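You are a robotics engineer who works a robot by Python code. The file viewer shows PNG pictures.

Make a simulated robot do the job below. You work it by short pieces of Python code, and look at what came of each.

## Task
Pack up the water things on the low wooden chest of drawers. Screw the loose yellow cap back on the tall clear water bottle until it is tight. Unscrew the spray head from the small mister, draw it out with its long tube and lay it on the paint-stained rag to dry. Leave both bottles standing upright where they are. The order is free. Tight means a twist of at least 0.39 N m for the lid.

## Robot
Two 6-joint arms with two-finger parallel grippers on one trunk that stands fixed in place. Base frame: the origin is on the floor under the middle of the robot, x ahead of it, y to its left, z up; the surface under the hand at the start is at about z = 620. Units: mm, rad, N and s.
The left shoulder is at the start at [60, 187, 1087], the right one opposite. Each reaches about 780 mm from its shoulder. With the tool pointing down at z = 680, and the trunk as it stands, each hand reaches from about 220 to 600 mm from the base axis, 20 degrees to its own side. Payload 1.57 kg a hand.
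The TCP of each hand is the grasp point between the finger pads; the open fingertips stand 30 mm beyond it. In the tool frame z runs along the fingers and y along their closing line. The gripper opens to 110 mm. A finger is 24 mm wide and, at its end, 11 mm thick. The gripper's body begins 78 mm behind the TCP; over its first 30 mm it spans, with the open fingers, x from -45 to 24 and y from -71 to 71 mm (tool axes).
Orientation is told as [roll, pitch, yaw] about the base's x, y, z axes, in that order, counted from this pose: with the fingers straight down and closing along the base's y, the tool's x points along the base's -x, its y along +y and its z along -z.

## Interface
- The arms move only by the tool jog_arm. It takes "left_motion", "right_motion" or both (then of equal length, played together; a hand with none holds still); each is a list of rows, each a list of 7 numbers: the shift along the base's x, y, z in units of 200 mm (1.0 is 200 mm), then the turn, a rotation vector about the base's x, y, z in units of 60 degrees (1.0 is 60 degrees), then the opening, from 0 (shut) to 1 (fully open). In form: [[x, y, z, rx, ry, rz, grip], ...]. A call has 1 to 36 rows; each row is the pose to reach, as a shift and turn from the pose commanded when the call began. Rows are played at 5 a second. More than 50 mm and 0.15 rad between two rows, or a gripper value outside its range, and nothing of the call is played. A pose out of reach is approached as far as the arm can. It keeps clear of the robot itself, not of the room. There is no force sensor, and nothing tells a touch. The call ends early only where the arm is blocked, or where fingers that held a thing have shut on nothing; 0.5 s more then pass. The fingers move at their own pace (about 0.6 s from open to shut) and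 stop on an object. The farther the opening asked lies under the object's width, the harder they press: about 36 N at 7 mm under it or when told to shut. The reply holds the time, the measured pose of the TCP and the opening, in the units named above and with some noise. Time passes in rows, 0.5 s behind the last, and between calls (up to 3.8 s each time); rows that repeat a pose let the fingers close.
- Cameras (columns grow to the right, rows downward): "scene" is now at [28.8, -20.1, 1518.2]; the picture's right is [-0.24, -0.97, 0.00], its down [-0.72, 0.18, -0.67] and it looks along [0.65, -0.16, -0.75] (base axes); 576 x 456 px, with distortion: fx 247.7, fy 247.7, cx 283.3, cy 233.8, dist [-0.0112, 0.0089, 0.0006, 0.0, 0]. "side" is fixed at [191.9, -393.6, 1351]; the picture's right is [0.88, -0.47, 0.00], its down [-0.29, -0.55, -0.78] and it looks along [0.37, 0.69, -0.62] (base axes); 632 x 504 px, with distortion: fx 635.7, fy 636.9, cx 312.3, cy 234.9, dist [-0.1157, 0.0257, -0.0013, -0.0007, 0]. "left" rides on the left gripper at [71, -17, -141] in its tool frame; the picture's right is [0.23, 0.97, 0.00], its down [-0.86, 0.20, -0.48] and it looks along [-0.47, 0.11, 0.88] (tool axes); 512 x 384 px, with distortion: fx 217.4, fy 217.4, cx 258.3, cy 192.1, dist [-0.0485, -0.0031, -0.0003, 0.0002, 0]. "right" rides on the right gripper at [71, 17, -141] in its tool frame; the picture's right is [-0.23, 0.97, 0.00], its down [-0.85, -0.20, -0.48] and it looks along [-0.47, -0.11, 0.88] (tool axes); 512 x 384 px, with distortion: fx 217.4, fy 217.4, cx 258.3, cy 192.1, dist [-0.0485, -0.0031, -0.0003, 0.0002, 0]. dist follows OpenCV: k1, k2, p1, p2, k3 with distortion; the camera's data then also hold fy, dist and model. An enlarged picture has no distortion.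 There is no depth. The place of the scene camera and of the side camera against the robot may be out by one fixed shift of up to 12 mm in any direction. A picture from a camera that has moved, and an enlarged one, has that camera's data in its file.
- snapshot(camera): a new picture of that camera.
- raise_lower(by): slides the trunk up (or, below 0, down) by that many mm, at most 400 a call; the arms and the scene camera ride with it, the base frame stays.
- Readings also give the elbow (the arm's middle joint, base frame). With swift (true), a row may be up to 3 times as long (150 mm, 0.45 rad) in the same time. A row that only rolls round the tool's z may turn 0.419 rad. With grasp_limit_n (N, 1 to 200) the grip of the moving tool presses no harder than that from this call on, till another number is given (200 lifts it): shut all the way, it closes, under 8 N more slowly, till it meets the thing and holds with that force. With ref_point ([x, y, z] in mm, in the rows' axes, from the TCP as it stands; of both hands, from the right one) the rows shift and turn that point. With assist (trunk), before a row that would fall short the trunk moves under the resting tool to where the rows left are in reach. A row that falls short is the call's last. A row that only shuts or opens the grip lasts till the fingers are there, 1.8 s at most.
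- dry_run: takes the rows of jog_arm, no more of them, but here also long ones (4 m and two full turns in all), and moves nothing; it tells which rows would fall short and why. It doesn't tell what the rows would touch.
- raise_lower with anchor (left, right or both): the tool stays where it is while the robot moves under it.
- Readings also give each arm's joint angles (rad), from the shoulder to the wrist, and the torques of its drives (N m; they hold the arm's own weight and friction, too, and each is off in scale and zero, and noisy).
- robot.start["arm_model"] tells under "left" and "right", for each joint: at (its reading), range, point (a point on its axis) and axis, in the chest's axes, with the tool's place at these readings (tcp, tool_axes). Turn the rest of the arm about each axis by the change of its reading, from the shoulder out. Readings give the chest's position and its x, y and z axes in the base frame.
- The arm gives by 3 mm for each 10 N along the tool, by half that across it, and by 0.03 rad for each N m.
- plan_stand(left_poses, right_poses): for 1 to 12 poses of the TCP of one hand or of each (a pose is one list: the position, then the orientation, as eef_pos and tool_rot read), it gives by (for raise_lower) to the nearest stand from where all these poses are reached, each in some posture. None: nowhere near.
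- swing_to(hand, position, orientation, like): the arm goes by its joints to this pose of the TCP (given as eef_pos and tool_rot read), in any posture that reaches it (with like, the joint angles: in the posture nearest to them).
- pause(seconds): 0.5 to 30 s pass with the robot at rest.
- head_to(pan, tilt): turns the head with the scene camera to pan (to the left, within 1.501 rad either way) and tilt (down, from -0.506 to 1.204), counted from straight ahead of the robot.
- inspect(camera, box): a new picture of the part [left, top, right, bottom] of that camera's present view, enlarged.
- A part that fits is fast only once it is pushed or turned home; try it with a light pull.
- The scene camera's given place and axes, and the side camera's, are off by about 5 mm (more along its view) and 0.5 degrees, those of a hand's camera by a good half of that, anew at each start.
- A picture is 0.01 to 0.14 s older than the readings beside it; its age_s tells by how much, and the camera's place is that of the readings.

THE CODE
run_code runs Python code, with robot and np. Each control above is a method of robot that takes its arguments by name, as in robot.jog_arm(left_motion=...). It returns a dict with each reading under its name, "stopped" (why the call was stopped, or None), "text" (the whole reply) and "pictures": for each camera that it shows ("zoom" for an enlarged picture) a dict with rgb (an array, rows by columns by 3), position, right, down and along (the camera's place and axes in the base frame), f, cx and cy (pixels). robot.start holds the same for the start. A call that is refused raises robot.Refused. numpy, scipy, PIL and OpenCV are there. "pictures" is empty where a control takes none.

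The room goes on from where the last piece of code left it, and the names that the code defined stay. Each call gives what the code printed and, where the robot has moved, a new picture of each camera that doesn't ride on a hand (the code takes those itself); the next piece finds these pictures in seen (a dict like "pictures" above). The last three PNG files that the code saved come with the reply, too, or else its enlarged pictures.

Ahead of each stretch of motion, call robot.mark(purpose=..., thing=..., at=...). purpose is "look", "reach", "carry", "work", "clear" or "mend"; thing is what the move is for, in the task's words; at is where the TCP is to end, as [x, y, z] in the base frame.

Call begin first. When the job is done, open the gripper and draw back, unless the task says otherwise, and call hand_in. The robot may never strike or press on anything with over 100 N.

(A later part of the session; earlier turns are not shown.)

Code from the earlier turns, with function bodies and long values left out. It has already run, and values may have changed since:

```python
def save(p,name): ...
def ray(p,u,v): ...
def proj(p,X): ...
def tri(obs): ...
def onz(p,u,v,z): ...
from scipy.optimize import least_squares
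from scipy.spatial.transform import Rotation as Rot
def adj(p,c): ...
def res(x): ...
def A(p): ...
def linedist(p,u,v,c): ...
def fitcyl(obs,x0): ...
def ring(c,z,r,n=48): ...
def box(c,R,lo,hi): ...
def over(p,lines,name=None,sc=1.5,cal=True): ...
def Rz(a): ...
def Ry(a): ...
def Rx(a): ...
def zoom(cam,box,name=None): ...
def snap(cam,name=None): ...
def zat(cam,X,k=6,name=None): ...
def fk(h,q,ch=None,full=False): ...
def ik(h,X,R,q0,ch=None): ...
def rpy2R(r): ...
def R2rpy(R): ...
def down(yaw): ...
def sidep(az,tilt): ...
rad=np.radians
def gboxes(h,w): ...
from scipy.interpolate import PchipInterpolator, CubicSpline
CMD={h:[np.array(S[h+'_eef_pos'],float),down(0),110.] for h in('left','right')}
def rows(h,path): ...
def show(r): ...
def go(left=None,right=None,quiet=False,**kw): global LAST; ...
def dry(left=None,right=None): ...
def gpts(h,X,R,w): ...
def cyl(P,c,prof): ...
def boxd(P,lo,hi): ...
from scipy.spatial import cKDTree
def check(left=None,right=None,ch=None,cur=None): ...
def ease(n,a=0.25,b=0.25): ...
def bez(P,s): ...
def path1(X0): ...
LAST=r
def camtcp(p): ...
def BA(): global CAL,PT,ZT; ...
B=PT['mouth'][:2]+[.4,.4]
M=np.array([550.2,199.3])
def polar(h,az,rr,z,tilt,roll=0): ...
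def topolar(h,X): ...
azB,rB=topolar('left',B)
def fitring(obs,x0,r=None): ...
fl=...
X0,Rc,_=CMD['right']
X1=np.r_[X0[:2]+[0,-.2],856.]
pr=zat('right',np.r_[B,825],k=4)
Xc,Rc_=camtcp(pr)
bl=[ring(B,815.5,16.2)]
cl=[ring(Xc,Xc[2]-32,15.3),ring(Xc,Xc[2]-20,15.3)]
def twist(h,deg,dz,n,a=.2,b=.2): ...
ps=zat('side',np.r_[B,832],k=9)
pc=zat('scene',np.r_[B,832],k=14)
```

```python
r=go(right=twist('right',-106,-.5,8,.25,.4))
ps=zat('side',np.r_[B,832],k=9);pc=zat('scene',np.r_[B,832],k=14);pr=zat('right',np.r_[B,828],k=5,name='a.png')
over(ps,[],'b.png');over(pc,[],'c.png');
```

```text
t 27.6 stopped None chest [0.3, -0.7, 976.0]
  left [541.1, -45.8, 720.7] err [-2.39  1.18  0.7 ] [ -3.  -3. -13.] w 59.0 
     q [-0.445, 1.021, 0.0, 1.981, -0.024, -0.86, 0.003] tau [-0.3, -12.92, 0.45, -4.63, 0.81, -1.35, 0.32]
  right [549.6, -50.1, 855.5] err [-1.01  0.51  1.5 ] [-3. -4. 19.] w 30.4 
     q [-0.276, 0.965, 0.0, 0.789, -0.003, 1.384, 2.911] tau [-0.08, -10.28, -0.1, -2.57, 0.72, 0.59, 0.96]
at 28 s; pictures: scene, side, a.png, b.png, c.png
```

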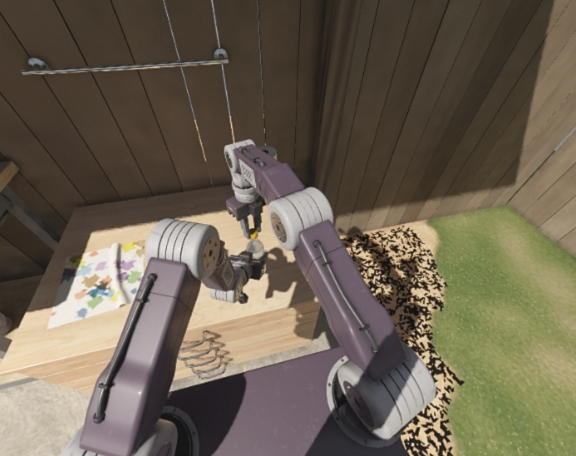

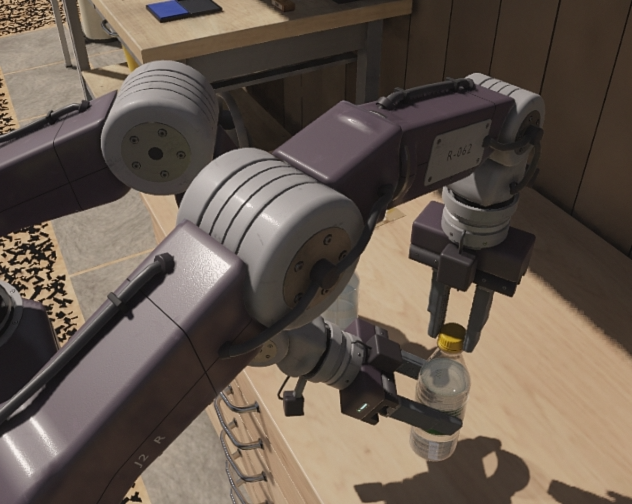

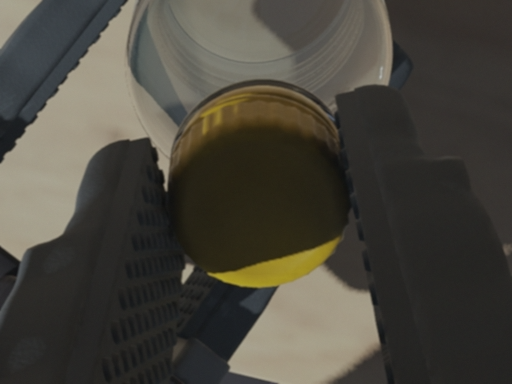

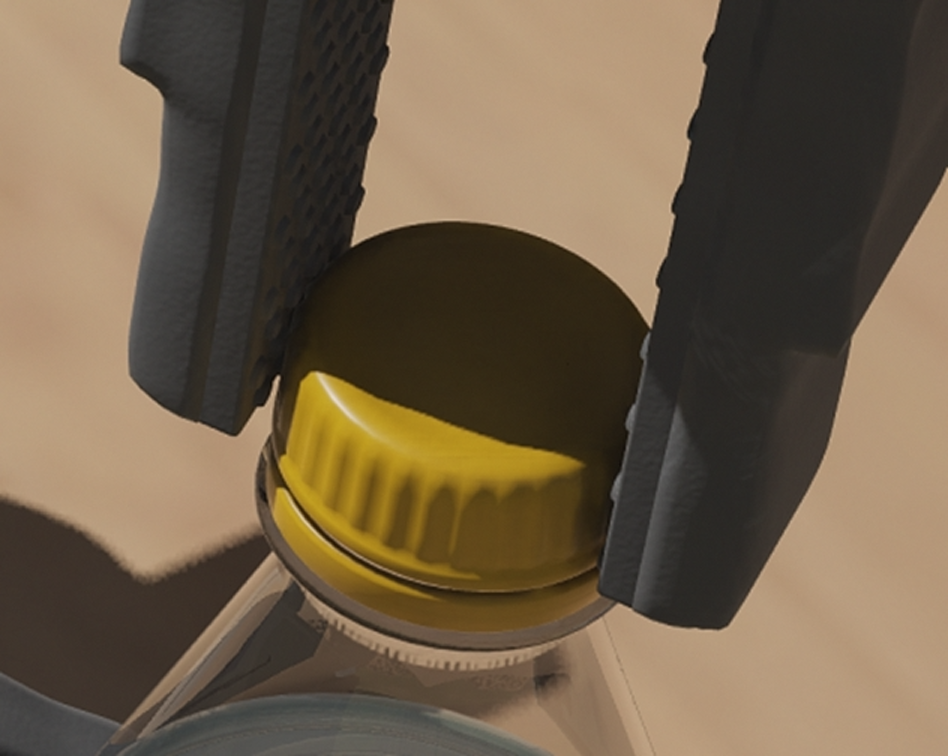

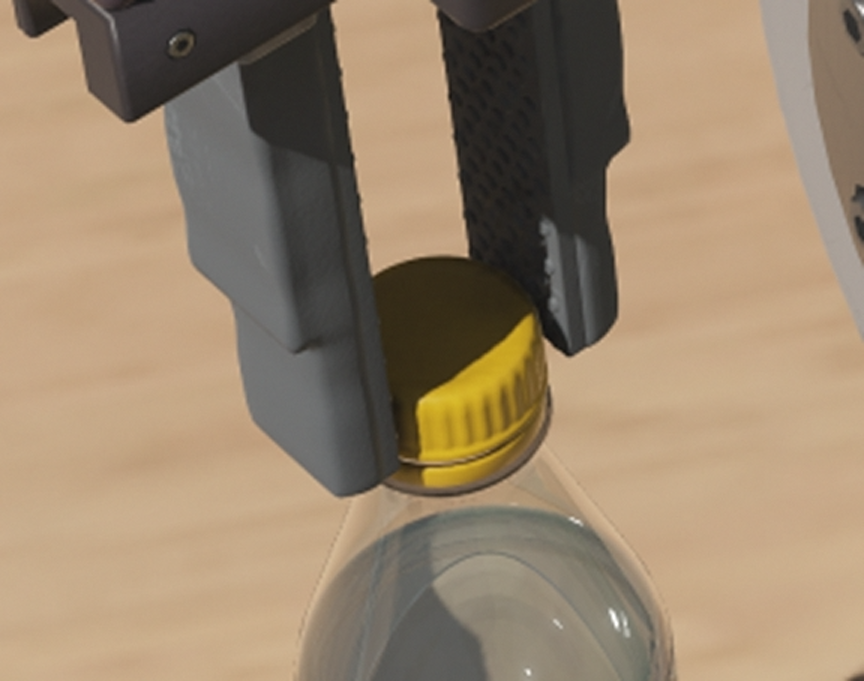

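```python
pl3=zat('left',np.r_[B,705],k=2,name='a.png')
def armgap(PL,PR):
    q={h:np.array(LAST[h+'_joint angles']) for h in CMD};ch=np.array(LAST['chest position']);o=[]
    for a,b in zip(PL,PR):
        seg={};G={}
        for h,p in(('left',a),('right',b)):
            q[h]=ik(h,p[0],p[1],q[h],ch)[0];P=fk(h,q[h],ch,True)[2]
            seg[h]=np.r_[np.linspace(P[1],P[3],12),np.linspace(P[3],P[4],5),np.linspace(P[4],P[5],10)];G[h]=gpts(h,*p)
        o.append((int(cKDTree(seg['left']).query(seg['right'])[0].min()),int(min(cKDTree(seg['left']).query(G['right'])[0].min(),cKDTree(seg['right']).query(G['left'])[0].min()))))
    print('axis-axis, axis-hand',o)
def sm(t): t=np.clip(t,0,1);return t*t*(3-2*t)
aR,rR=topolar('right',CMD['right'][0]);rollR=aR-rad(184-336)
aML,rML=topolar('left',M);aMR,rMR=topolar('right',M);print(aR,rR,rollR,aML,rML,aMR,rMR)
zR=CMD['right'][0][2]
# let go and draw back
XL,RL,_=CMD['left']
LP=[[azB,rB-7,720,rad(33),0],[azB,495,740,rad(38),0],[azB,450,785,rad(44),0]]
CL=[(XL,RL,50),(XL,RL,50),(XL,RL,70),(XL,RL,100)]+[polar('left',*bez(LP,s))+(105,) for s in ease(7,.5,.3)]
XR,RR,_=CMD['right']
RP=[[aR,rR,zR,rad(90),rollR],[aR,rR,zR+45,rad(90),rollR-.1],[aR-.02,rR-10,zR+58,rad(88),rollR-.65]]
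CR=[(XR,RR,40),(XR,RR,55),(XR+[0,0,1],RR,62)]+[polar('right',*bez(RP,s))+(62+25*s,) for s in ease(8,.3,.3)]
check(CL,CR)
LP2=[[azB,450,785,rad(44)],[azB,390,850,rad(50)],[0,400,900,rad(70)],[aML+.1,440,900,rad(90)],[aML,rML,890,rad(90)],[aML,rML,858,rad(90)]]
rollL=2.955
n=27
PL=[polar('left',*bez(LP2,s),rollL*u)+(105-45*s,) for s,u in zip(ease(n,.15,.6),ease(n,.15,.15))]
RP2=[[aR-.02,rR-10,zR+58,rad(88)],[aR-.1,450,935,rad(84)],[aR,430,930,rad(66)],[aMR,450,850,rad(48)],[aMR,490,765,rad(40)],[aMR,rMR-85,730,rad(36)]]
PR=[polar('right',*bez(RP2,s),(rollR-.65)*(1-u))+(87+23*s,) for s,u in zip(ease(n,.5,.2),np.r_[ease(n-3,.12,.25),1,1,1])]
print()
check(PL,PR,cur={'left':CL[-1],'right':CR[-1]});armgap(CL+PL,CR+PR)
```

```text
0.2704365391284079 509.42156453458495 2.923337002159789 0.023033642261571657 490.6301458328871 0.6667341072020583 624.168446815441
 0 |l [543. -47. 720.] d0 r0.00 q[-0.01 -0.84  0.  ] e0 m0.12 B0 M123 T71 |r [551. -51. 854.] d0 r0.00 q[-0.    1.41  2.93] e0 m0.08 B3 M201 T202 HH29
 1 |l [543. -47. 720.] d0 r0.00 q[-0.01 -0.84  0.  ] e0 m0.12 B0 M123 T71 |r [551. -51. 854.] d0 r0.00 q[-0.    1.41  2.93] e0 m0.08 B10 M196 T202 HH27
 2 |l [543. -47. 720.] d0 r0.00 q[-0.01 -0.84  0.  ] e0 m0.12 B2 M123 T71 |r [551. -51. 855.] d1 r0.00 q[-0.    1.41  2.93] e0 m0.08 B13 M194 T202 HH26
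 3 |l [543. -47. 720.] d0 r0.00 q[-0.01 -0.84  0.  ] e0 m0.12 B17 M123 T71 |r [551. -51. 857.] d2 r0.01 q[-0.    1.42  2.92] e0 m0.08 B14 M194 T205 HH28
 4 |l [541. -46. 721.] d3 r0.01 q[-0.01 -0.84  0.  ] e0 m0.12 B20 M123 T72 |r [550. -51. 867.] d9 r0.03 q[-0.    1.45  2.89] e0 m0.11 B15 M195 T214 HH34
 5 |l [533. -42. 726.] d10 r0.02 q[-0.01 -0.83  0.  ] e0 m0.13 B20 M122 T77 |r [550. -52. 880.] d13 r0.07 q[-0.    1.49  2.81] e0 m0.19 B22 M198 T227 HH43
 6 |l [520. -36. 734.] d17 r0.03 q[-0.01 -0.8   0.  ] e0 m0.16 B20 M120 T85 |r [549. -54. 891.] d11 r0.10 q[-0.    1.52  2.71] e0 m0.29 B32 M202 T238 HH49
 7 |l [501. -27. 749.] d25 r0.04 q[-0.01 -0.75  0.  ] e0 m0.21 B25 M118 T98 |r [547. -56. 900.] d10 r0.12 q[-0.    1.52  2.59] e0 m0.42 B40 M208 T247 HH52
 8 |l [482. -18. 766.] d27 r0.05 q[-0.01 -0.68  0.  ] e0 m0.28 B36 M118 T115 |r [545. -60. 907.] d8 r0.15 q[-0.    1.51  2.43] e0 m0.5 B48 M217 T254 HH57
 9 |l [469. -11. 780.] d21 r0.03 q[-0.01 -0.62  0.  ] e0 m0.26 B49 M118 T128 |r [544. -62. 911.] d5 r0.11 q[-0.    1.49  2.32] e0 m0.52 B52 M223 T257 HH64
10 |l [464.  -9. 785.] d7 r0.01 q[-0.01 -0.59  0.  ] e0 m0.24 B54 M118 T133 |r [544. -63. 912.] d1 r0.04 q[-0.    1.48  2.28] e0 m0.53 B53 M226 T258 HH67

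 0 |l [462.  -8. 787.] d3 r0.02 q[-0.01 -0.58 -0.01] e0 m0.23 B56 M118 T135 |r [543. -63. 912.] d1 r0.02 q[-0.    1.48  2.26] e0 m0.53 B53 M227 T258 HH68
 1 |l [458.  -4. 794.] d9 r0.05 q[-0.01 -0.55 -0.06] e0 m0.21 B62 M118 T139 |r [542. -65. 913.] d2 r0.06 q[-0.    1.46  2.2 ] e0 m0.54 B54 M231 T259 HH72
 2 |l [452.   5. 806.] d15 r0.08 q[-0.01 -0.47 -0.14] e0 m0.2 B71 M116 T147 |r [540. -67. 914.] d3 r0.10 q[-0.    1.44  2.1 ] e0 m0.57 B56 M238 T259 HH78
 3 |l [450.  22. 820.] d22 r0.10 q[-0.02 -0.34 -0.25] e0 m0.2 B80 M106 T158 |r [537. -70. 916.] d4 r0.11 q[-0.    1.41  1.98] e0 m0.59 B57 M247 T260 HH85
 4 |l [451.  45. 836.] d28 r0.11 q[-0.03 -0.16 -0.36] e0 m0.24 B91 M94 T169 |r [534. -73. 917.] d5 r0.11 q[-0.    1.37  1.86] e0 m0.63 B57 M256 T261 HH91
 5 |l [456.  70. 850.] d29 r0.11 q[ 0.16  0.03 -0.68] e0 m0.31 B106 M76 T181 |r [529. -76. 919.] d5 r0.11 q[-0.    1.33  1.75] e0 m0.68 B58 M260 T262 HH101
 6 |l [462.  95. 861.] d28 r0.11 q[ 0.02  0.21 -0.66] e0 m0.4 B125 M59 T192 |r [524. -78. 920.] d6 r0.12 q[-0.    1.27  1.63] e0 m0.73 B60 M257 T263 HH102
 7 |l [469. 119. 871.] d27 r0.11 q[ 0.01  0.39 -0.78] e0 m0.51 B145 M49 T202 |r [519. -79. 921.] d6 r0.12 q[-0.    1.21  1.51] e0 m0.8 B62 M252 T262 HH97
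 8 |l [477. 142. 878.] d25 r0.11 q[ 0.    0.55 -0.91] e0 m0.63 B165 M45 T211 |r [513. -77. 922.] d6 r0.13 q[-0.    1.13  1.4 ] e0 m0.87 B64 M245 T261 HH95
 9 |l [485. 162. 884.] d22 r0.11 q[ 0.    0.7  -1.03] e0 m0.68 B184 M47 T219 |r [507. -73. 920.] d8 r0.13 q[-0.    1.04  1.28] e0 m0.82 B64 M236 T257 HH93
10 |l [493. 178. 887.] d19 r0.11 q[ 0.    0.84 -1.16] e0 m0.75 B202 M49 T225 |r [500. -65. 918.] d11 r0.14 q[-0.    0.93  1.17] e0 m0.77 B64 M223 T252 HH90
11 |l [502. 191. 889.] d15 r0.12 q[ 0.    0.96 -1.29] e0 m0.81 B215 M44 T229 |r [493. -54. 913.] d14 r0.15 q[-0.    0.81  1.05] e0 m0.72 B64 M206 T245 HH98
12 |l [510. 199. 889.] d12 r0.12 q[ 0.    1.06 -1.42] e0 m0.88 B226 M42 T231 |r [486. -38. 905.] d18 r0.16 q[-0.    0.67  0.94] e0 m0.68 B65 M185 T235 HH117
13 |l [518. 204. 888.] d9 r0.12 q[ 0.    1.14 -1.55] e0 m0.87 B229 M40 T232 |r [479. -20. 894.] d23 r0.17 q[-0.    0.51  0.82] e0 m0.65 B54 M159 T223 HH113
14 |l [525. 206. 886.] d8 r0.13 q[ 0.    1.2  -1.68] e0 m0.81 B227 M38 T231 |r [472.   1. 881.] d25 r0.17 q[-0.01  0.34  0.71] e0 m0.61 B48 M133 T209 HH109
15 |l [531. 207. 883.] d7 r0.13 q[ 0.    1.25 -1.8 ] e0 m0.76 B222 M36 T229 |r [465.  22. 866.] d27 r0.17 q[-0.01  0.17  0.6 ] e0 m0.52 B47 M108 T195 HH106
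16 |l [537. 206. 880.] d6 r0.13 q[ 0.    1.28 -1.93] e0 m0.72 B216 M34 T227 |r [460.  43. 849.] d27 r0.17 q[ 0.55 -0.   -0.08] e0 m0.46 B53 M85 T180 HH96
17 |l [541. 205. 877.] d5 r0.13 q[ 0.    1.31 -2.06] e0 m0.7 B208 M31 T224 |r [456.  63. 831.] d27 r0.16 q[ 0.01 -0.17  0.34] e0 m0.42 B62 M63 T165 HH89
18 |l [544. 203. 874.] d5 r0.13 q[-0.    1.32 -2.19] e0 m0.69 B200 M28 T221 |r [454.  82. 813.] d26 r0.15 q[ 0.01 -0.32  0.24] e0 m0.4 B74 M52 T151 HH88
19 |l [546. 202. 871.] d4 r0.13 q[-0.    1.33 -2.32] e0 m0.68 B193 M25 T218 |r [454.  98. 795.] d25 r0.12 q[ 0.01 -0.45  0.15] e0 m0.41 B85 M47 T136 HH94
20 |l [548. 201. 868.] d4 r0.13 q[-0.    1.33 -2.45] e0 m0.55 B188 M22 T215 |r [456. 113. 777.] d23 r0.09 q[ 0.   -0.56  0.09] e0 m0.4 B89 M42 T122 HH103
21 |l [549. 200. 865.] d3 r0.13 q[-0.    1.32 -2.58] e0 m0.43 B184 M20 T212 |r [462. 125. 760.] d21 r0.07 q[ 0.   -0.63  0.04] e0 m0.33 B92 M36 T108 HH111
22 |l [550. 200. 862.] d2 r0.13 q[-0.    1.32 -2.7 ] e0 m0.3 B183 M19 T210 |r [468. 134. 748.] d17 r0.04 q[ 0.   -0.68  0.01] e0 m0.28 B93 M32 T97 HH109
23 |l [550. 199. 861.] d2 r0.11 q[-0.    1.31 -2.82] e0 m0.19 B184 M19 T208 |r [475. 139. 739.] d12 r0.02 q[ 0.  -0.7 -0. ] e0 m0.26 B93 M29 T89 HH106
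24 |l [550. 199. 859.] d1 r0.08 q[-0.    1.31 -2.9 ] e0 m0.11 B185 M19 T207 |r [479. 144. 734.] d8 r0.01 q[ 0.   -0.71 -0.  ] e0 m0.25 B93 M28 T84 HH100
25 |l [550. 199. 858.] d1 r0.05 q[-0.    1.31 -2.94] e0 m0.06 B186 M19 T206 |r [482. 146. 731.] d5 r0.01 q[ 0.   -0.71 -0.  ] e0 m0.25 B93 M28 T81 HH96
26 |l [550. 199. 858.] d0 r0.02 q[-0.    1.31 -2.96] e0 m0.04 B186 M19 T206 |r [483. 147. 730.] d2 r0.00 q[ 0.   -0.71 -0.  ] e0 m0.25 B93 M28 T80 HH94
axis-axis, axis-hand [(182, 138), (182, 138), (183, 139), (183, 139), (183, 142), (185, 148), (188, 158), (192, 173), (199, 190), (207, 198), (210, 199), (212, 200), (216, 200), (225, 201), (236, 202), (247, 203), (256, 199), (257, 174), (257, 156), (256, 152), (257, 146), (261, 156), (265, 176), (265, 197), (263, 210), (261, 209), (257, 203), (250, 203), (241, 206), (233, 201), (225, 201), (217, 205), (210, 212), (207, 220), (205, 227), (205, 229), (206, 224), (206, 223)]
at 28 s; pictures: a.png
```

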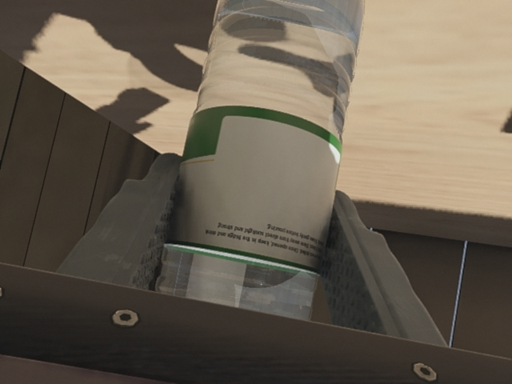

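```python
RP=[[aR,rR,zR,rad(90),rollR],[aR,rR,zR+45,rad(90),rollR-.15],[aR,rR-10,zR+55,rad(88),rollR-.65]]
CR=[(XR,RR,40),(XR,RR,55),(XR+[0,0,1],RR,62)]+[polar('right',*bez(RP,s))+(62+25*s,) for s in ease(8,.3,.3)]
robot.mark(purpose="clear",thing="tall clear water bottle",at=[float(v) for v in CR[-1][0]])
r=go(left=CL,right=CR)
ps=zat('side',np.r_[B,740],k=3,name='a.png')
n=30
PL=[polar('left',*bez(LP2,s),rollL*u)+(105-45*s,) for s,u in zip(ease(n,.1,.8),np.r_[np.zeros(5),ease(n-5,.12,.12)])]
RP2=[[aR,rR-10,zR+55,rad(88)],[aR-.02,465,920,rad(84)],[aR+.03,430,920,rad(66)],[aMR,450,850,rad(48)],[aMR,490,765,rad(40)],[aMR,rMR-85,730,rad(36)]]
sR=PchipInterpolator([0,8,16,20,25,29,30],[0,.11,.33,.54,.84,.993,1])(np.arange(1,n+1))
PR=[polar('right',*bez(RP2,s),(rollR-.65)*(1-u))+(87+23*s,) for s,u in zip(sR,np.r_[ease(20,.08,.3),np.ones(n-20)])]
check(PL,PR);armgap(PL,PR);dry(PL,PR)
```

```text
t 30.7 stopped None chest [0.5, -0.7, 976.0]
  left [463.0, -7.9, 786.4] err [-1.33  1.01  1.4 ] [-5. -0. -2.] w 105.0 
     q [-0.452, 0.595, 0.0, 2.351, -0.005, -0.613, 0.005] tau [-0.85, -9.21, 0.58, -2.93, 0.01, -0.72, -0.03]
  right [538.9, -54.2, 910.3] err [-2.07 -0.92  1.3 ] [1. 0. 2.] w 86.6 
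     q [-0.274, 0.836, 0.0, 0.826, 0.0, 1.445, 2.276] tau [-0.05, -10.25, -0.01, -3.54, 0.05, -0.03, 0.16]
 0 |l [462.  -7. 788.] d4 r0.01 q[-0.01 -0.58  0.  ] e0 m0.23 B57 M119 T136 |r [540. -54. 909.] d1 r0.04 q[-0.    1.45  2.23] e0 m0.56 B50 M219 T255 HH61
 1 |l [456.  -1. 798.] d13 r0.02 q[-0.01 -0.53  0.  ] e0 m0.21 B63 M119 T146 |r [538. -55. 910.] d2 r0.13 q[-0.    1.43  2.1 ] e0 m0.57 B50 M226 T255 HH65
 2 |l [451.  13. 813.] d22 r0.05 q[-0.01 -0.41  0.01] e0 m0.19 B70 M111 T160 |r [536. -56. 911.] d2 r0.14 q[-0.    1.41  1.96] e0 m0.6 B50 M233 T255 HH70
 3 |l [450.  35. 830.] d28 r0.08 q[-0.02 -0.24  0.01] e0 m0.22 B77 M95 T176 |r [534. -57. 911.] d2 r0.14 q[-0.    1.38  1.82] e0 m0.62 B50 M241 T256 HH64
 4 |l [454.  60. 845.] d29 r0.09 q[-0.09 -0.05  0.08] e0 m0.28 B83 M75 T191 |r [532. -57. 912.] d3 r0.14 q[-0.    1.36  1.68] e0 m0.65 B51 M235 T256 HH67
 5 |l [459.  85. 857.] d29 r0.09 q[ 0.03  0.14 -0.05] e0 m0.36 B93 M51 T202 |r [529. -58. 912.] d3 r0.14 q[-0.    1.32  1.54] e0 m0.68 B51 M229 T256 HH81
 6 |l [466. 110. 868.] d28 r0.08 q[ 0.01  0.32 -0.1 ] e0 m0.47 B109 M32 T211 |r [526. -58. 913.] d3 r0.14 q[-0.    1.29  1.4 ] e0 m0.72 B52 M223 T255 HH56
 7 |l [474. 133. 876.] d25 r0.10 q[ 0.    0.48 -0.21] e0 m0.58 B129 M31 T217 |r [523. -58. 913.] d3 r0.14 q[-0.    1.25  1.26] e0 m0.76 B53 M217 T255 HH51
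 8 |l [481. 152. 881.] d22 r0.11 q[ 0.    0.63 -0.34] e0 m0.65 B148 M38 T221 |r [520. -58. 913.] d3 r0.14 q[-0.    1.21  1.12] e0 m0.8 B54 M212 T254 HH49
 9 |l [488. 168. 885.] d18 r0.11 q[ 0.    0.75 -0.48] e0 m0.71 B165 M42 T225 |r [517. -57. 913.] d4 r0.15 q[-0.    1.16  0.98] e0 m0.85 B55 M206 T254 HH59
10 |l [495. 181. 888.] d15 r0.12 q[ 0.    0.87 -0.61] e0 m0.76 B179 M46 T228 |r [513. -55. 913.] d4 r0.15 q[-0.    1.11  0.84] e0 m0.9 B56 M201 T253 HH82
11 |l [502. 191. 889.] d12 r0.12 q[ 0.    0.96 -0.74] e0 m0.82 B192 M46 T230 |r [508. -52. 912.] d5 r0.15 q[-0.    1.05  0.7 ] e0 m0.86 B58 M195 T251 HH94
12 |l [509. 198. 889.] d10 r0.12 q[ 0.    1.04 -0.88] e0 m0.87 B202 M42 T232 |r [504. -48. 910.] d6 r0.15 q[-0.    0.98  0.56] e0 m0.82 B60 M189 T250 HH96
13 |l [516. 203. 888.] d8 r0.13 q[ 0.    1.11 -1.01] e0 m0.89 B210 M40 T232 |r [499. -43. 908.] d7 r0.16 q[-0.    0.9   0.42] e0 m0.79 B55 M183 T248 HH102
14 |l [522. 206. 887.] d7 r0.13 q[ 0.    1.17 -1.15] e0 m0.84 B217 M39 T232 |r [494. -36. 905.] d9 r0.15 q[-0.    0.82  0.3 ] e0 m0.75 B49 M175 T245 HH106
15 |l [528. 207. 885.] d6 r0.13 q[ 0.    1.22 -1.28] e0 m0.79 B222 M38 T231 |r [488. -28. 900.] d11 r0.13 q[-0.    0.72  0.19] e0 m0.72 B43 M166 T242 HH104
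16 |l [532. 207. 883.] d5 r0.14 q[ 0.    1.26 -1.41] e0 m0.75 B227 M36 T229 |r [482. -17. 894.] d14 r0.12 q[-0.    0.6   0.11] e0 m0.69 B37 M152 T237 HH97
17 |l [537. 206. 880.] d5 r0.14 q[ 0.    1.28 -1.55] e0 m0.72 B230 M34 T227 |r [475.  -1. 884.] d19 r0.11 q[-0.    0.45  0.05] e0 m0.67 B30 M135 T228 HH92
18 |l [540. 205. 878.] d5 r0.14 q[ 0.    1.3  -1.68] e0 m0.7 B226 M31 T225 |r [468.  17. 872.] d23 r0.10 q[-0.01  0.28  0.02] e0 m0.59 B29 M115 T217 HH90
19 |l [543. 204. 875.] d4 r0.14 q[ 0.    1.32 -1.82] e0 m0.69 B219 M29 T222 |r [462.  35. 857.] d24 r0.09 q[-0.02  0.11  0.02] e0 m0.51 B41 M97 T203 HH91
20 |l [545. 203. 872.] d4 r0.14 q[-0.    1.32 -1.95] e0 m0.68 B210 M26 T220 |r [456.  54. 841.] d26 r0.08 q[ 0.04 -0.06 -0.04] e0 m0.45 B59 M80 T187 HH95
21 |l [547. 202. 870.] d3 r0.14 q[-0.    1.33 -2.09] e0 m0.68 B201 M23 T217 |r [453.  74. 822.] d28 r0.08 q[ 0.01 -0.24 -0.01] e0 m0.41 B70 M67 T169 HH97
22 |l [548. 201. 867.] d3 r0.14 q[-0.    1.33 -2.22] e0 m0.68 B193 M21 T215 |r [452.  93. 802.] d27 r0.07 q[ 0.01 -0.4  -0.  ] e0 m0.4 B81 M57 T150 HH99
23 |l [549. 200. 865.] d2 r0.14 q[-0.    1.32 -2.35] e0 m0.65 B187 M19 T212 |r [454. 108. 783.] d24 r0.05 q[ 0.01 -0.52 -0.  ] e0 m0.42 B89 M48 T132 HH103
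24 |l [550. 200. 863.] d2 r0.14 q[-0.    1.32 -2.49] e0 m0.51 B184 M17 T210 |r [458. 120. 768.] d20 r0.04 q[ 0.  -0.6 -0. ] e0 m0.36 B91 M41 T117 HH108
25 |l [550. 199. 861.] d2 r0.13 q[-0.    1.32 -2.62] e0 m0.38 B182 M17 T209 |r [464. 129. 755.] d17 r0.03 q[ 0.   -0.66 -0.  ] e0 m0.3 B93 M35 T104 HH108
26 |l [550. 199. 860.] d1 r0.13 q[-0.    1.31 -2.76] e0 m0.24 B182 M17 T207 |r [471. 137. 743.] d16 r0.02 q[ 0.   -0.69 -0.  ] e0 m0.27 B93 M30 T93 HH106
27 |l [550. 199. 859.] d1 r0.11 q[-0.    1.31 -2.87] e0 m0.13 B184 M18 T206 |r [478. 142. 735.] d12 r0.02 q[ 0.   -0.71 -0.  ] e0 m0.25 B93 M28 T85 HH102
28 |l [550. 199. 858.] d1 r0.07 q[-0.    1.31 -2.94] e0 m0.07 B185 M18 T206 |r [482. 146. 731.] d7 r0.01 q[ 0.   -0.71 -0.  ] e0 m0.25 B93 M28 T81 HH96
29 |l [550. 199. 858.] d0 r0.02 q[-0.    1.31 -2.96] e0 m0.04 B186 M19 T206 |r [483. 147. 730.] d2 r0.00 q[ 0.   -0.71 -0.  ] e0 m0.25 B93 M28 T80 HH94
axis-axis, axis-hand [(207, 192), (214, 191), (224, 193), (234, 194), (241, 191), (242, 165), (240, 146), (241, 141), (243, 135), (245, 142), (250, 163), (256, 188), (260, 203), (262, 208), (261, 202), (259, 198), (255, 195), (252, 194), (247, 194), (244, 190), (239, 190), (232, 189), (226, 192), (219, 198), (213, 206), (208, 215), (206, 224), (205, 231), (206, 225), (206, 223)]
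every row is in reach
at 31 s; pictures: scene, side, a.png
```

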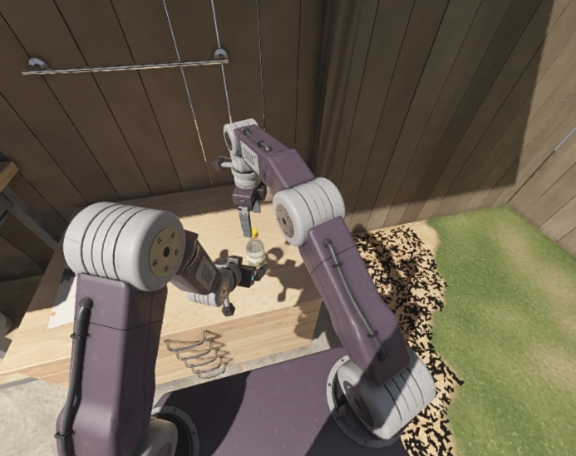

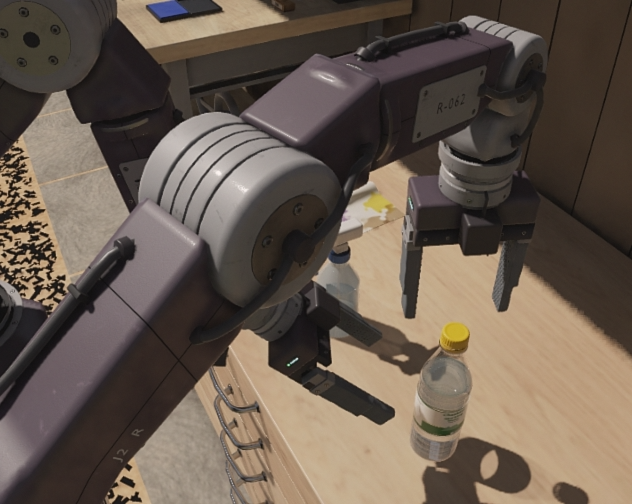

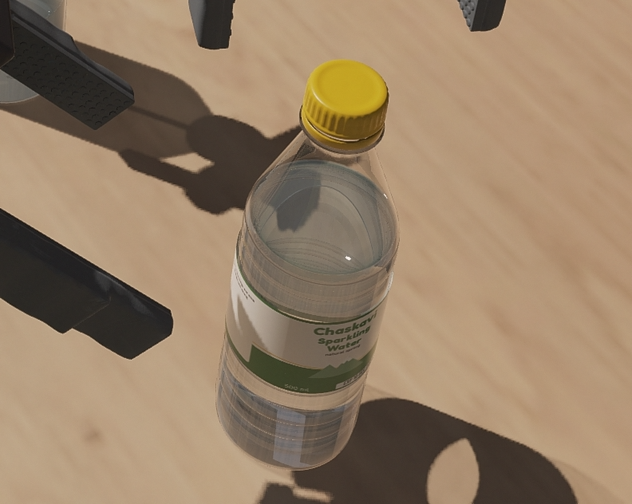

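```python
n=31
PL=[polar('left',*bez(LP2,s),rollL*u)+(105-45*s,) for s,u in zip(ease(n,.1,.8),np.r_[np.zeros(5),ease(n-5,.12,.12)])]
RP2=[[aR,rR-10,zR+55,rad(88)],[aR,460,925,rad(84)],[aR+.05,415,925,rad(66)],[aMR,450,850,rad(48)],[aMR,490,765,rad(40)],[aMR,rMR-85,730,rad(36)]]
sR=PchipInterpolator([0,8,17,21,26,30,31],[0,.11,.33,.53,.84,.993,1])(np.arange(1,n+1))
PR=[polar('right',*bez(RP2,s),(rollR-.65)*(1-u))+(87+23*s,) for s,u in zip(sR,np.r_[ease(22,.08,.33),np.ones(n-22)])]
def maxstep(h,P):
    Q=[CMD[h]]+P;return max(np.linalg.norm(a[0]-b[0]) for a,b in zip(Q,Q[1:])),max(Rot.from_matrix(a[1]@b[1].T).magnitude() for a,b in zip(Q,Q[1:]))
print(maxstep('left',PL),maxstep('right',PR));armgap(PL,PR)
hh=min(cKDTree(gpts('left',*a)).query(gpts('right',*b))[0].min() for a,b in zip(PL,PR));print(hh)
assert hh>35
robot.mark(purpose="reach",thing="spray head",at=[float(M[0]),float(M[1]),790.])
r=go(PL,PR)
def mlines(M,dz=-2,th=0,body=True):
    c=np.r_[M,dz]
    return ([ring(M,621,32),ring(M,712,32.5)] if body else [])+[ring(M,760.5+dz,16.3),ring(M,774+dz,16.3)]+box(c,Rz(th),[-43,-11.5,790],[32,11.5,815])+box(c,Rz(th),[-55,-7,796],[-43,7,810])
pr=snap('right');over(pr,mlines(M),'a.png',sc=2)
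pl=zat('left',np.r_[M,790],k=2.2);over(pl,mlines(M),'b.png',sc=2);print(camtcp(pl)[0])
pc=zat('scene',np.r_[M,760],k=6);over(pc,mlines(M),'c.png');
```

```text
(np.float64(28.440000447970633), 0.13181249438179296) (np.float64(28.783061869484847), 0.1462588756606008)
axis-axis, axis-hand [(207, 191), (213, 190), (222, 191), (233, 191), (240, 191), (241, 167), (238, 145), (237, 136), (238, 131), (240, 132), (244, 147), (250, 170), (255, 192), (258, 202), (259, 204), (258, 199), (256, 195), (253, 192), (249, 190), (245, 192), (243, 188), (238, 188), (232, 187), (226, 191), (219, 197), (213, 206), (208, 214), (206, 224), (205, 231), (206, 225), (206, 223)]
48.62673007700279
t 38.1 stopped None chest [1.2, 1.0, 976.4]
  left [548.1, 200.1, 859.5] err [-2.1  0.8  1.5] [-1. -0.  2.] w 61.4 
     q [0.026, 0.846, 0.0, 1.004, 0.002, 1.292, -2.957] tau [-0.92, -13.47, 0.64, -4.95, -0.01, 0.15, 0.02]
  right [482.7, 146.5, 731.4] err [-0.7  -0.23  1.4 ] [-4.  5. -1.] w 109.6 
     q [-0.675, 0.958, 0.0, 1.96, 0.016, -0.716, -0.007] tau [0.16, -9.43, -0.07, -2.17, -0.09, -0.97, 0.15]
[547.37 198.68 859.32]
at 38 s; pictures: scene, side, a.png, b.png, c.png
```

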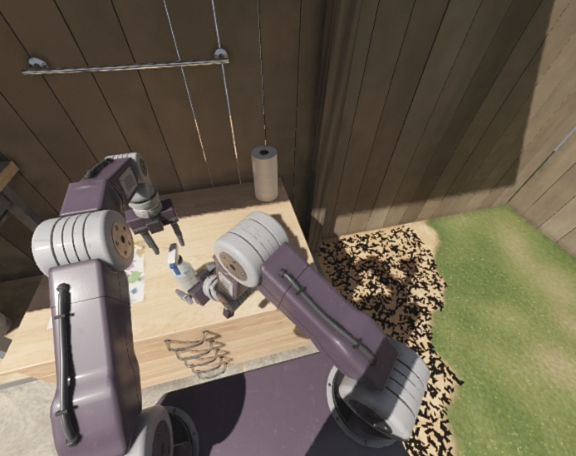

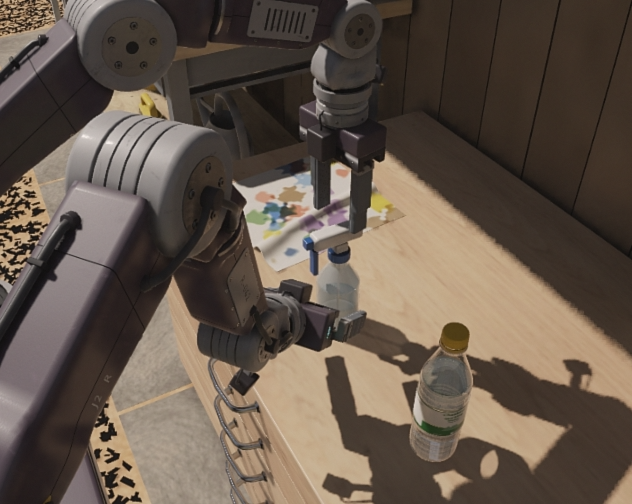

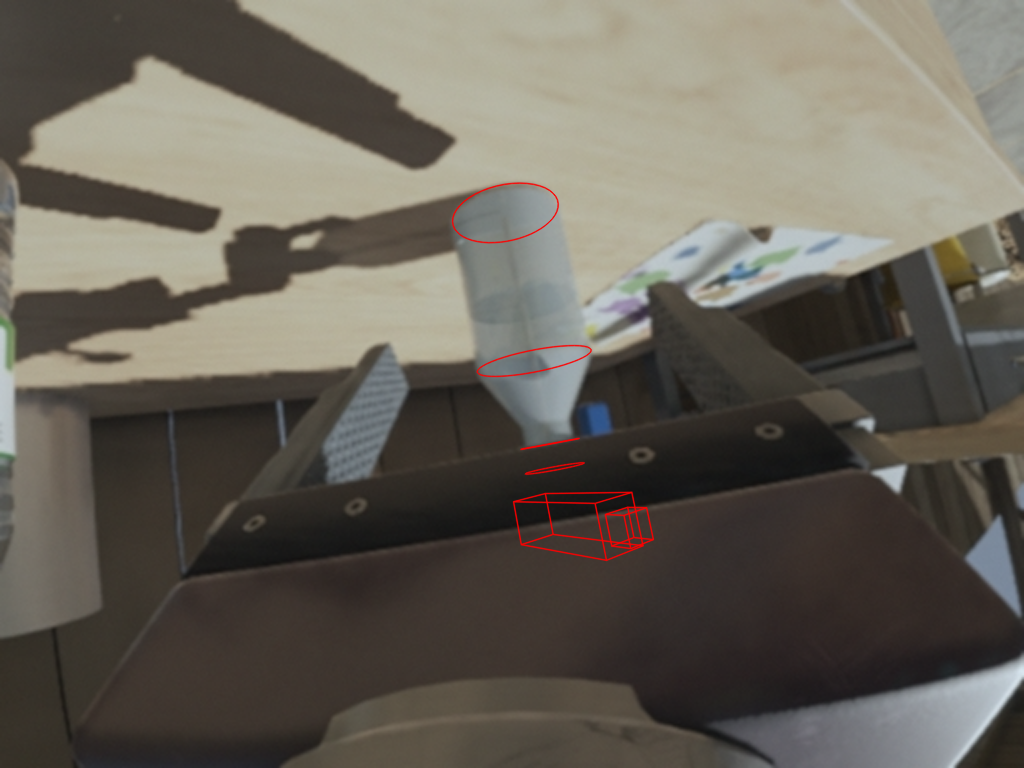

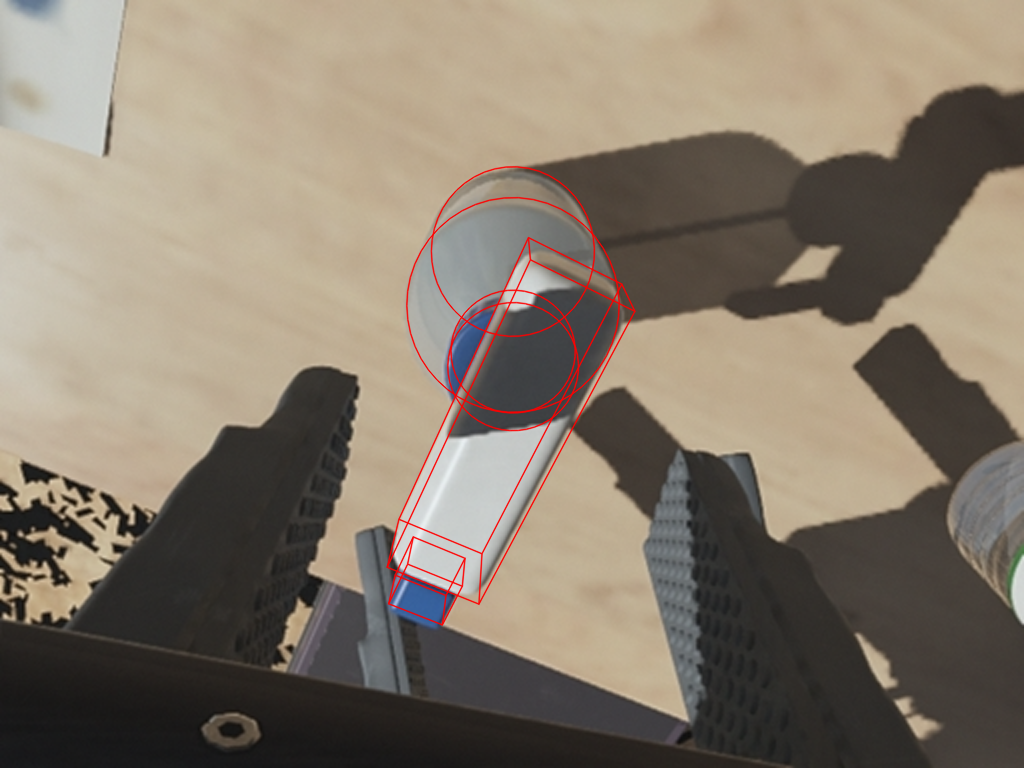

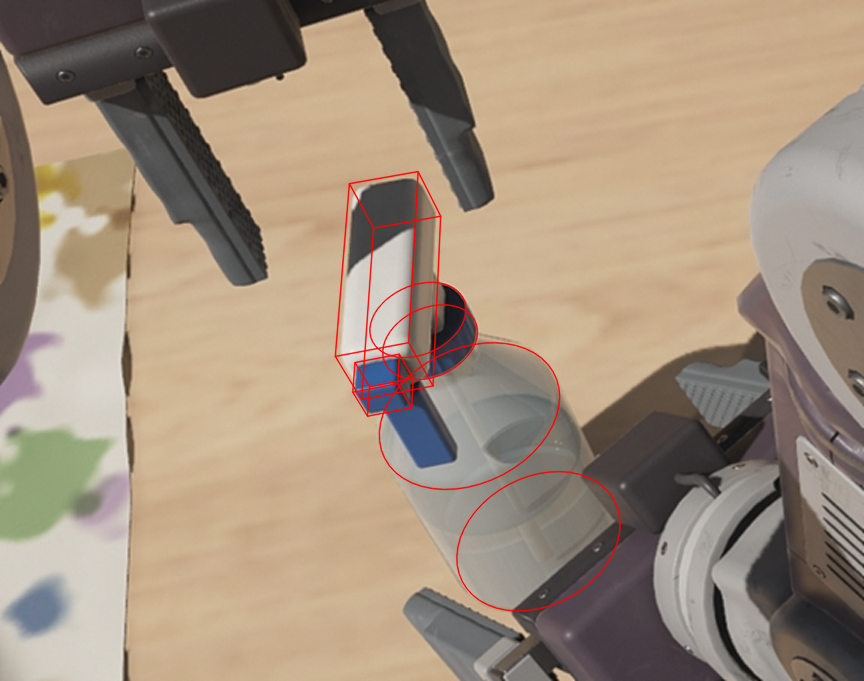

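```python
RP=[[aMR,rMR-85,730,rad(36),0],[aMR,rMR-50,695,rad(31),0],[aMR,rMR-7,679,rad(25),0]]
e=ease(9,.3,.5)
PR=[polar('right',*bez(RP,s))+(110-24*s**3,) for s in e]
X0,Rc,_=CMD['left']
PL=[(X0+[2.3*min(1,2*s),.5*min(1,2*s),-69.2*s],Rc,60-10*s) for s in e]
check(PL,PR)
robot.mark(purpose="reach",thing="small mister",at=[float(v) for v in PR[-1][0]])
r=go(PL,PR)
pr=zat('right',np.r_[M,680],k=2);Xc,Rc_=camtcp(pr);print(Xc,(np.r_[M,Xc[2]]-Xc)@Rc_)
over(pr,[ring(M,z,32.5) for z in(625,675,712)]+sum([box(Xc,Rc_,lo,hi) for lo,hi in gboxes('right',r['right_width'])[:2]],[]),'a.png',sc=2)
pl=zat('left',np.r_[M,780],k=2.5);Xc,Rc_=camtcp(pl);print(Xc)
FL=sum([box(Xc,Rc_,lo,hi) for lo,hi in gboxes('left',r['left_width'])[:2]],[])
over(pl,mlines(M,body=False)+FL,'b.png',sc=2)
ps=zat('side',np.r_[M,775],k=6);over(ps,mlines(M,body=False)[:2]+FL,'c.png');
```

```text
0 |l [550. 199. 856.] d2 r0.00 q[-0.    1.29 -2.96] e0 m0.05 B185 M17 T203 |r [485. 148. 728.] d3 r0.01 q[ 0.   -0.73 -0.  ] e0 m0.23 B92 M28 T78 HH93
 1 |l [551. 199. 849.] d7 r0.00 q[-0.    1.27 -2.96] e0 m0.05 B181 M14 T196 |r [491. 153. 721.] d10 r0.02 q[ 0.   -0.74 -0.  ] e0 m0.22 B92 M29 T71 HH88
 2 |l [552. 200. 837.] d12 r0.00 q[-0.    1.24 -2.96] e0 m0.05 B176 M13 T184 |r [501. 160. 710.] d16 r0.03 q[ 0.   -0.77 -0.  ] e0 m0.19 B92 M30 T61 HH79
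 3 |l [552. 200. 824.] d13 r0.00 q[-0.    1.21 -2.96] e0 m0.05 B170 M11 T172 |r [512. 169. 700.] d17 r0.03 q[ 0.   -0.79 -0.  ] e0 m0.17 B92 M23 T52 HH69
 4 |l [552. 200. 811.] d13 r0.00 q[-0.    1.17 -2.96] e0 m0.05 B166 M10 T159 |r [523. 178. 691.] d17 r0.04 q[ 0.   -0.81 -0.  ] e0 m0.15 B93 M18 T44 HH57
 5 |l [552. 200. 802.] d10 r0.00 q[-0.    1.14 -2.96] e0 m0.05 B163 M9 T149 |r [532. 185. 686.] d13 r0.03 q[ 0.   -0.81 -0.  ] e0 m0.15 B95 M15 T33 HH48
 6 |l [552. 200. 794.] d7 r0.00 q[-0.    1.13 -2.96] e0 m0.05 B161 M9 T142 |r [539. 191. 682.] d9 r0.02 q[ 0.   -0.81 -0.  ] e0 m0.15 B96 M12 T26 HH41
 7 |l [552. 200. 790.] d4 r0.00 q[-0.    1.11 -2.96] e0 m0.05 B160 M8 T138 |r [543. 194. 680.] d6 r0.01 q[ 0.   -0.81 -0.  ] e0 m0.15 B97 M8 T22 HH36
 8 |l [552. 200. 789.] d1 r0.00 q[-0.    1.11 -2.96] e0 m0.05 B160 M8 T136 |r [545. 195. 679.] d2 r0.00 q[ 0.   -0.81 -0.  ] e0 m0.15 B97 M7 T21 HH35
t 40.4 stopped None chest [1.4, 1.1, 976.4]
  left [550.3, 199.1, 790.0] err [-2.2 -0.7  1.2] [-5.  5.  1.] w 51.5 
     q [0.024, 0.946, 0.0, 1.093, 0.005, 1.108, -2.958] tau [-0.85, -14.17, 0.51, -4.75, 0.0, 0.11, 0.0]
  right [542.1, 195.0, 678.9] err [-2.6   0.03 -0.1 ] [ 2.  1. -4.] w 85.0 
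     q [-0.674, 1.332, 0.0, 1.499, 0.012, -0.827, -0.002] tau [-0.01, -10.65, 0.02, -2.57, -0.05, -1.13, 0.1]
[544.38 195.35 678.66] [-2.97 -0.47  6.36]
[550.29 199.55 789.47]
at 40 s; pictures: scene, side, a.png, b.png, c.png
```

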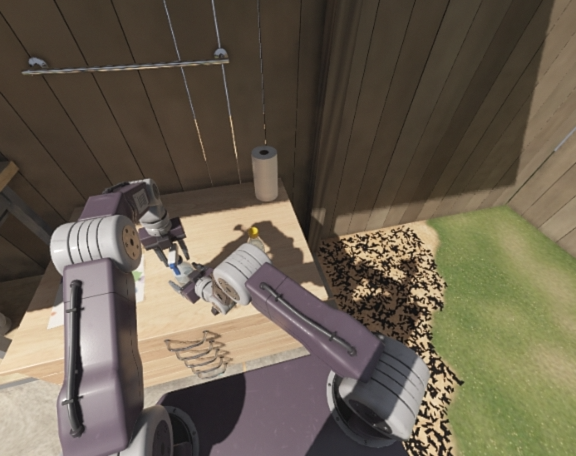

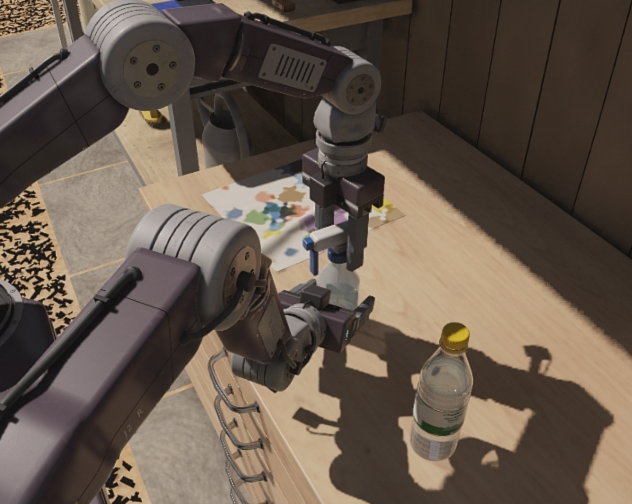

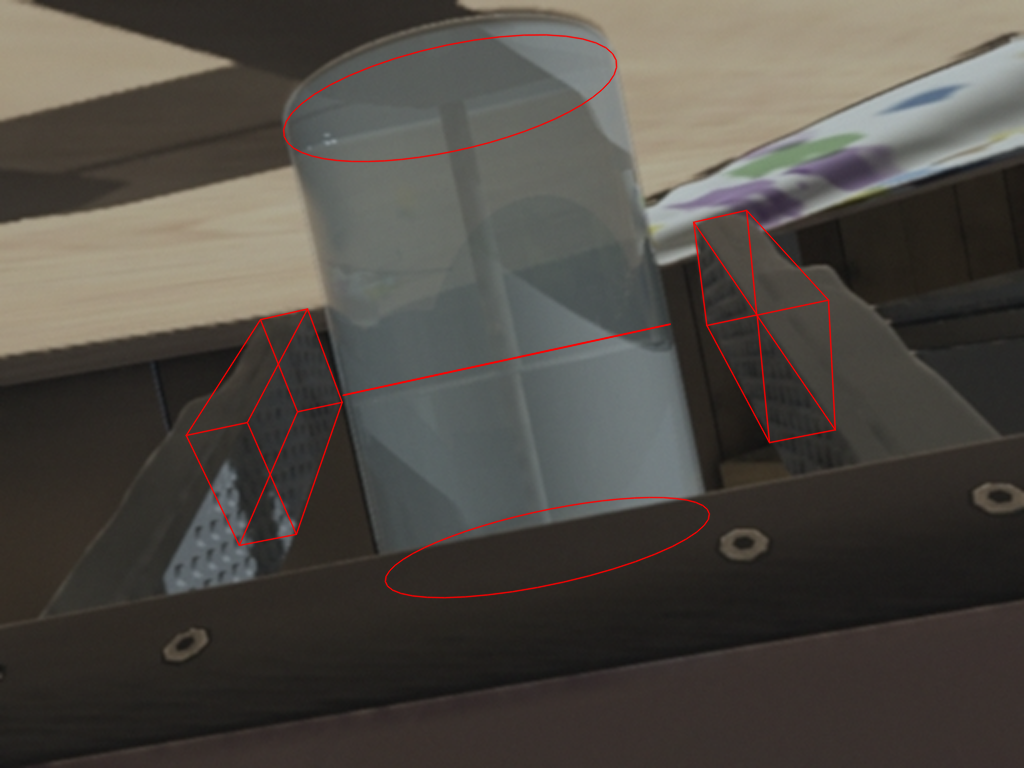

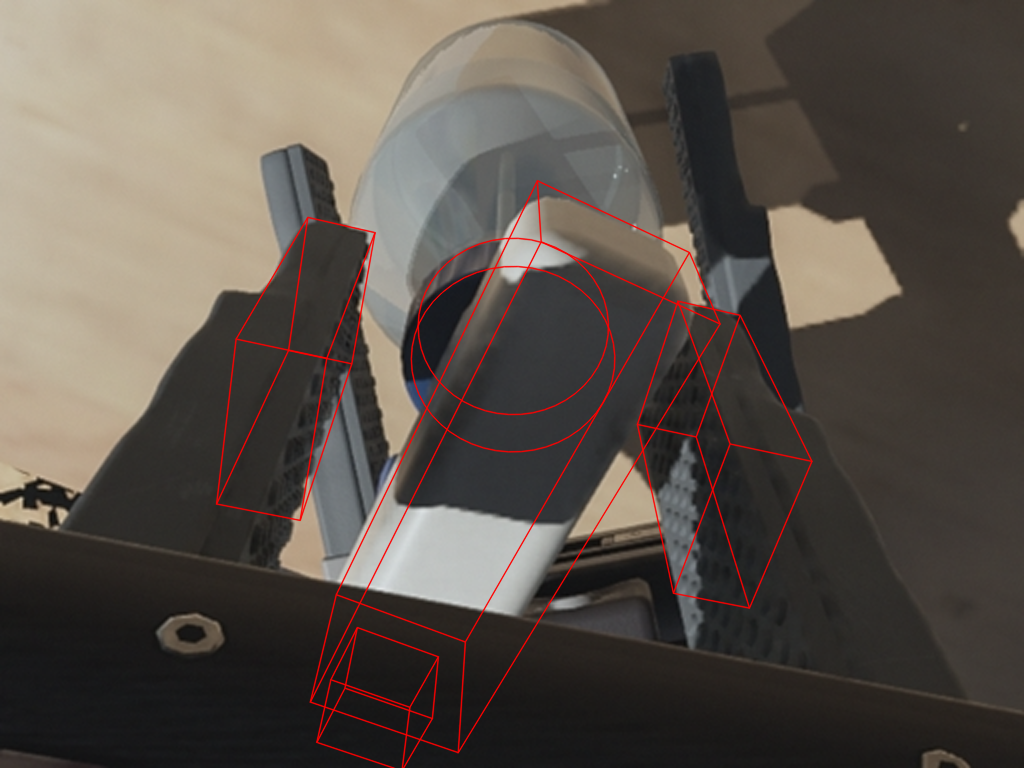

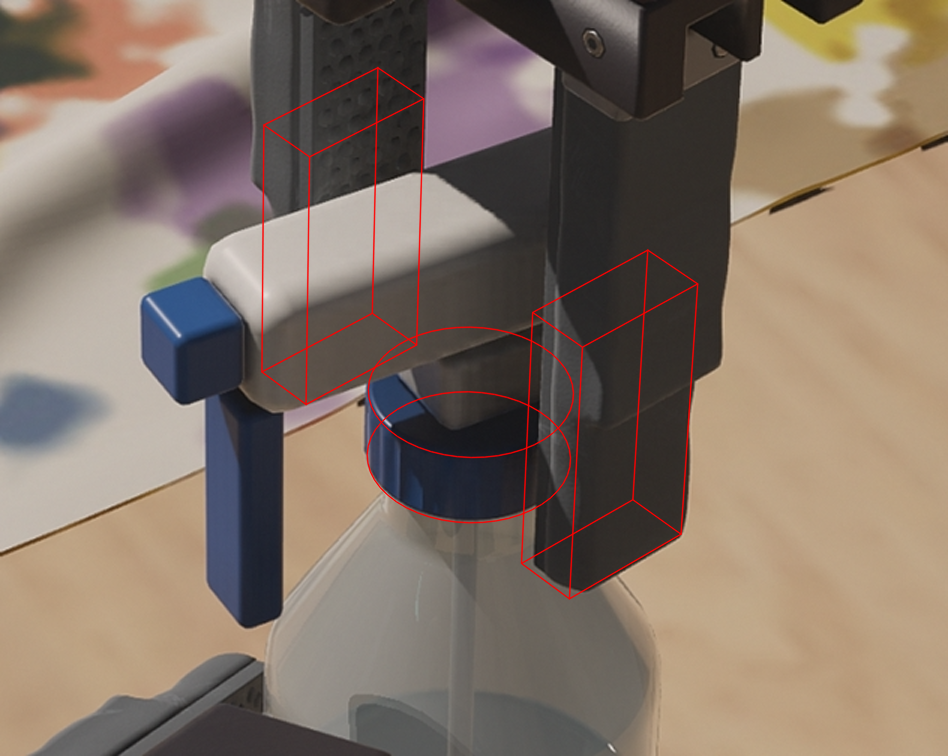

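```python
XL,RL,_=CMD['left'];XL=XL+[-.9,1.4,0]
XR,RR,_=CMD['right'];XR=XR-.3*RR[:,1]
r=go([(XL,RL,w) for w in(50,46,42,36,30,0)],[(XR,RR,w) for w in(76,70,64,56,50,50)])
pl=zat('left',np.r_[M,780],k=2.5);Xc,Rc_=camtcp(pl);print(Xc)
FL=sum([box(Xc,Rc_,lo,hi) for lo,hi in gboxes('left',r['left_width'])[:2]],[])
over(pl,mlines(Xc[:2],body=False)+FL,'a.png',sc=2)
ps=zat('side',np.r_[M,775],k=6);over(ps,mlines(M,body=False)[:2],'b.png')
prb=zat('right',np.r_[M,670],k=2,name='c.png')
```

```text
t 42.9 stopped None chest [1.3, 1.2, 976.4]
  left [549.6, 200.4, 789.9] err [-2.  -0.8  1.1] [-6. -0. -0.] w 31.7 
     q [0.031, 0.937, 0.0, 1.108, 0.009, 1.094, -2.965] tau [-0.01, -13.44, 0.56, -4.13, -0.51, 0.25, 0.03]
  right [544.2, 197.3, 680.0] err [-0.68  2.56  1.  ] [-2.  3.  9.] w 65.4 
     q [-0.668, 1.328, 0.0, 1.496, -0.003, -0.815, 0.0] tau [1.46, -10.37, -0.05, -2.04, 0.34, -1.18, 0.29]
[550.07 200.95 788.88]
at 43 s; pictures: scene, side, a.png, b.png, c.png
```

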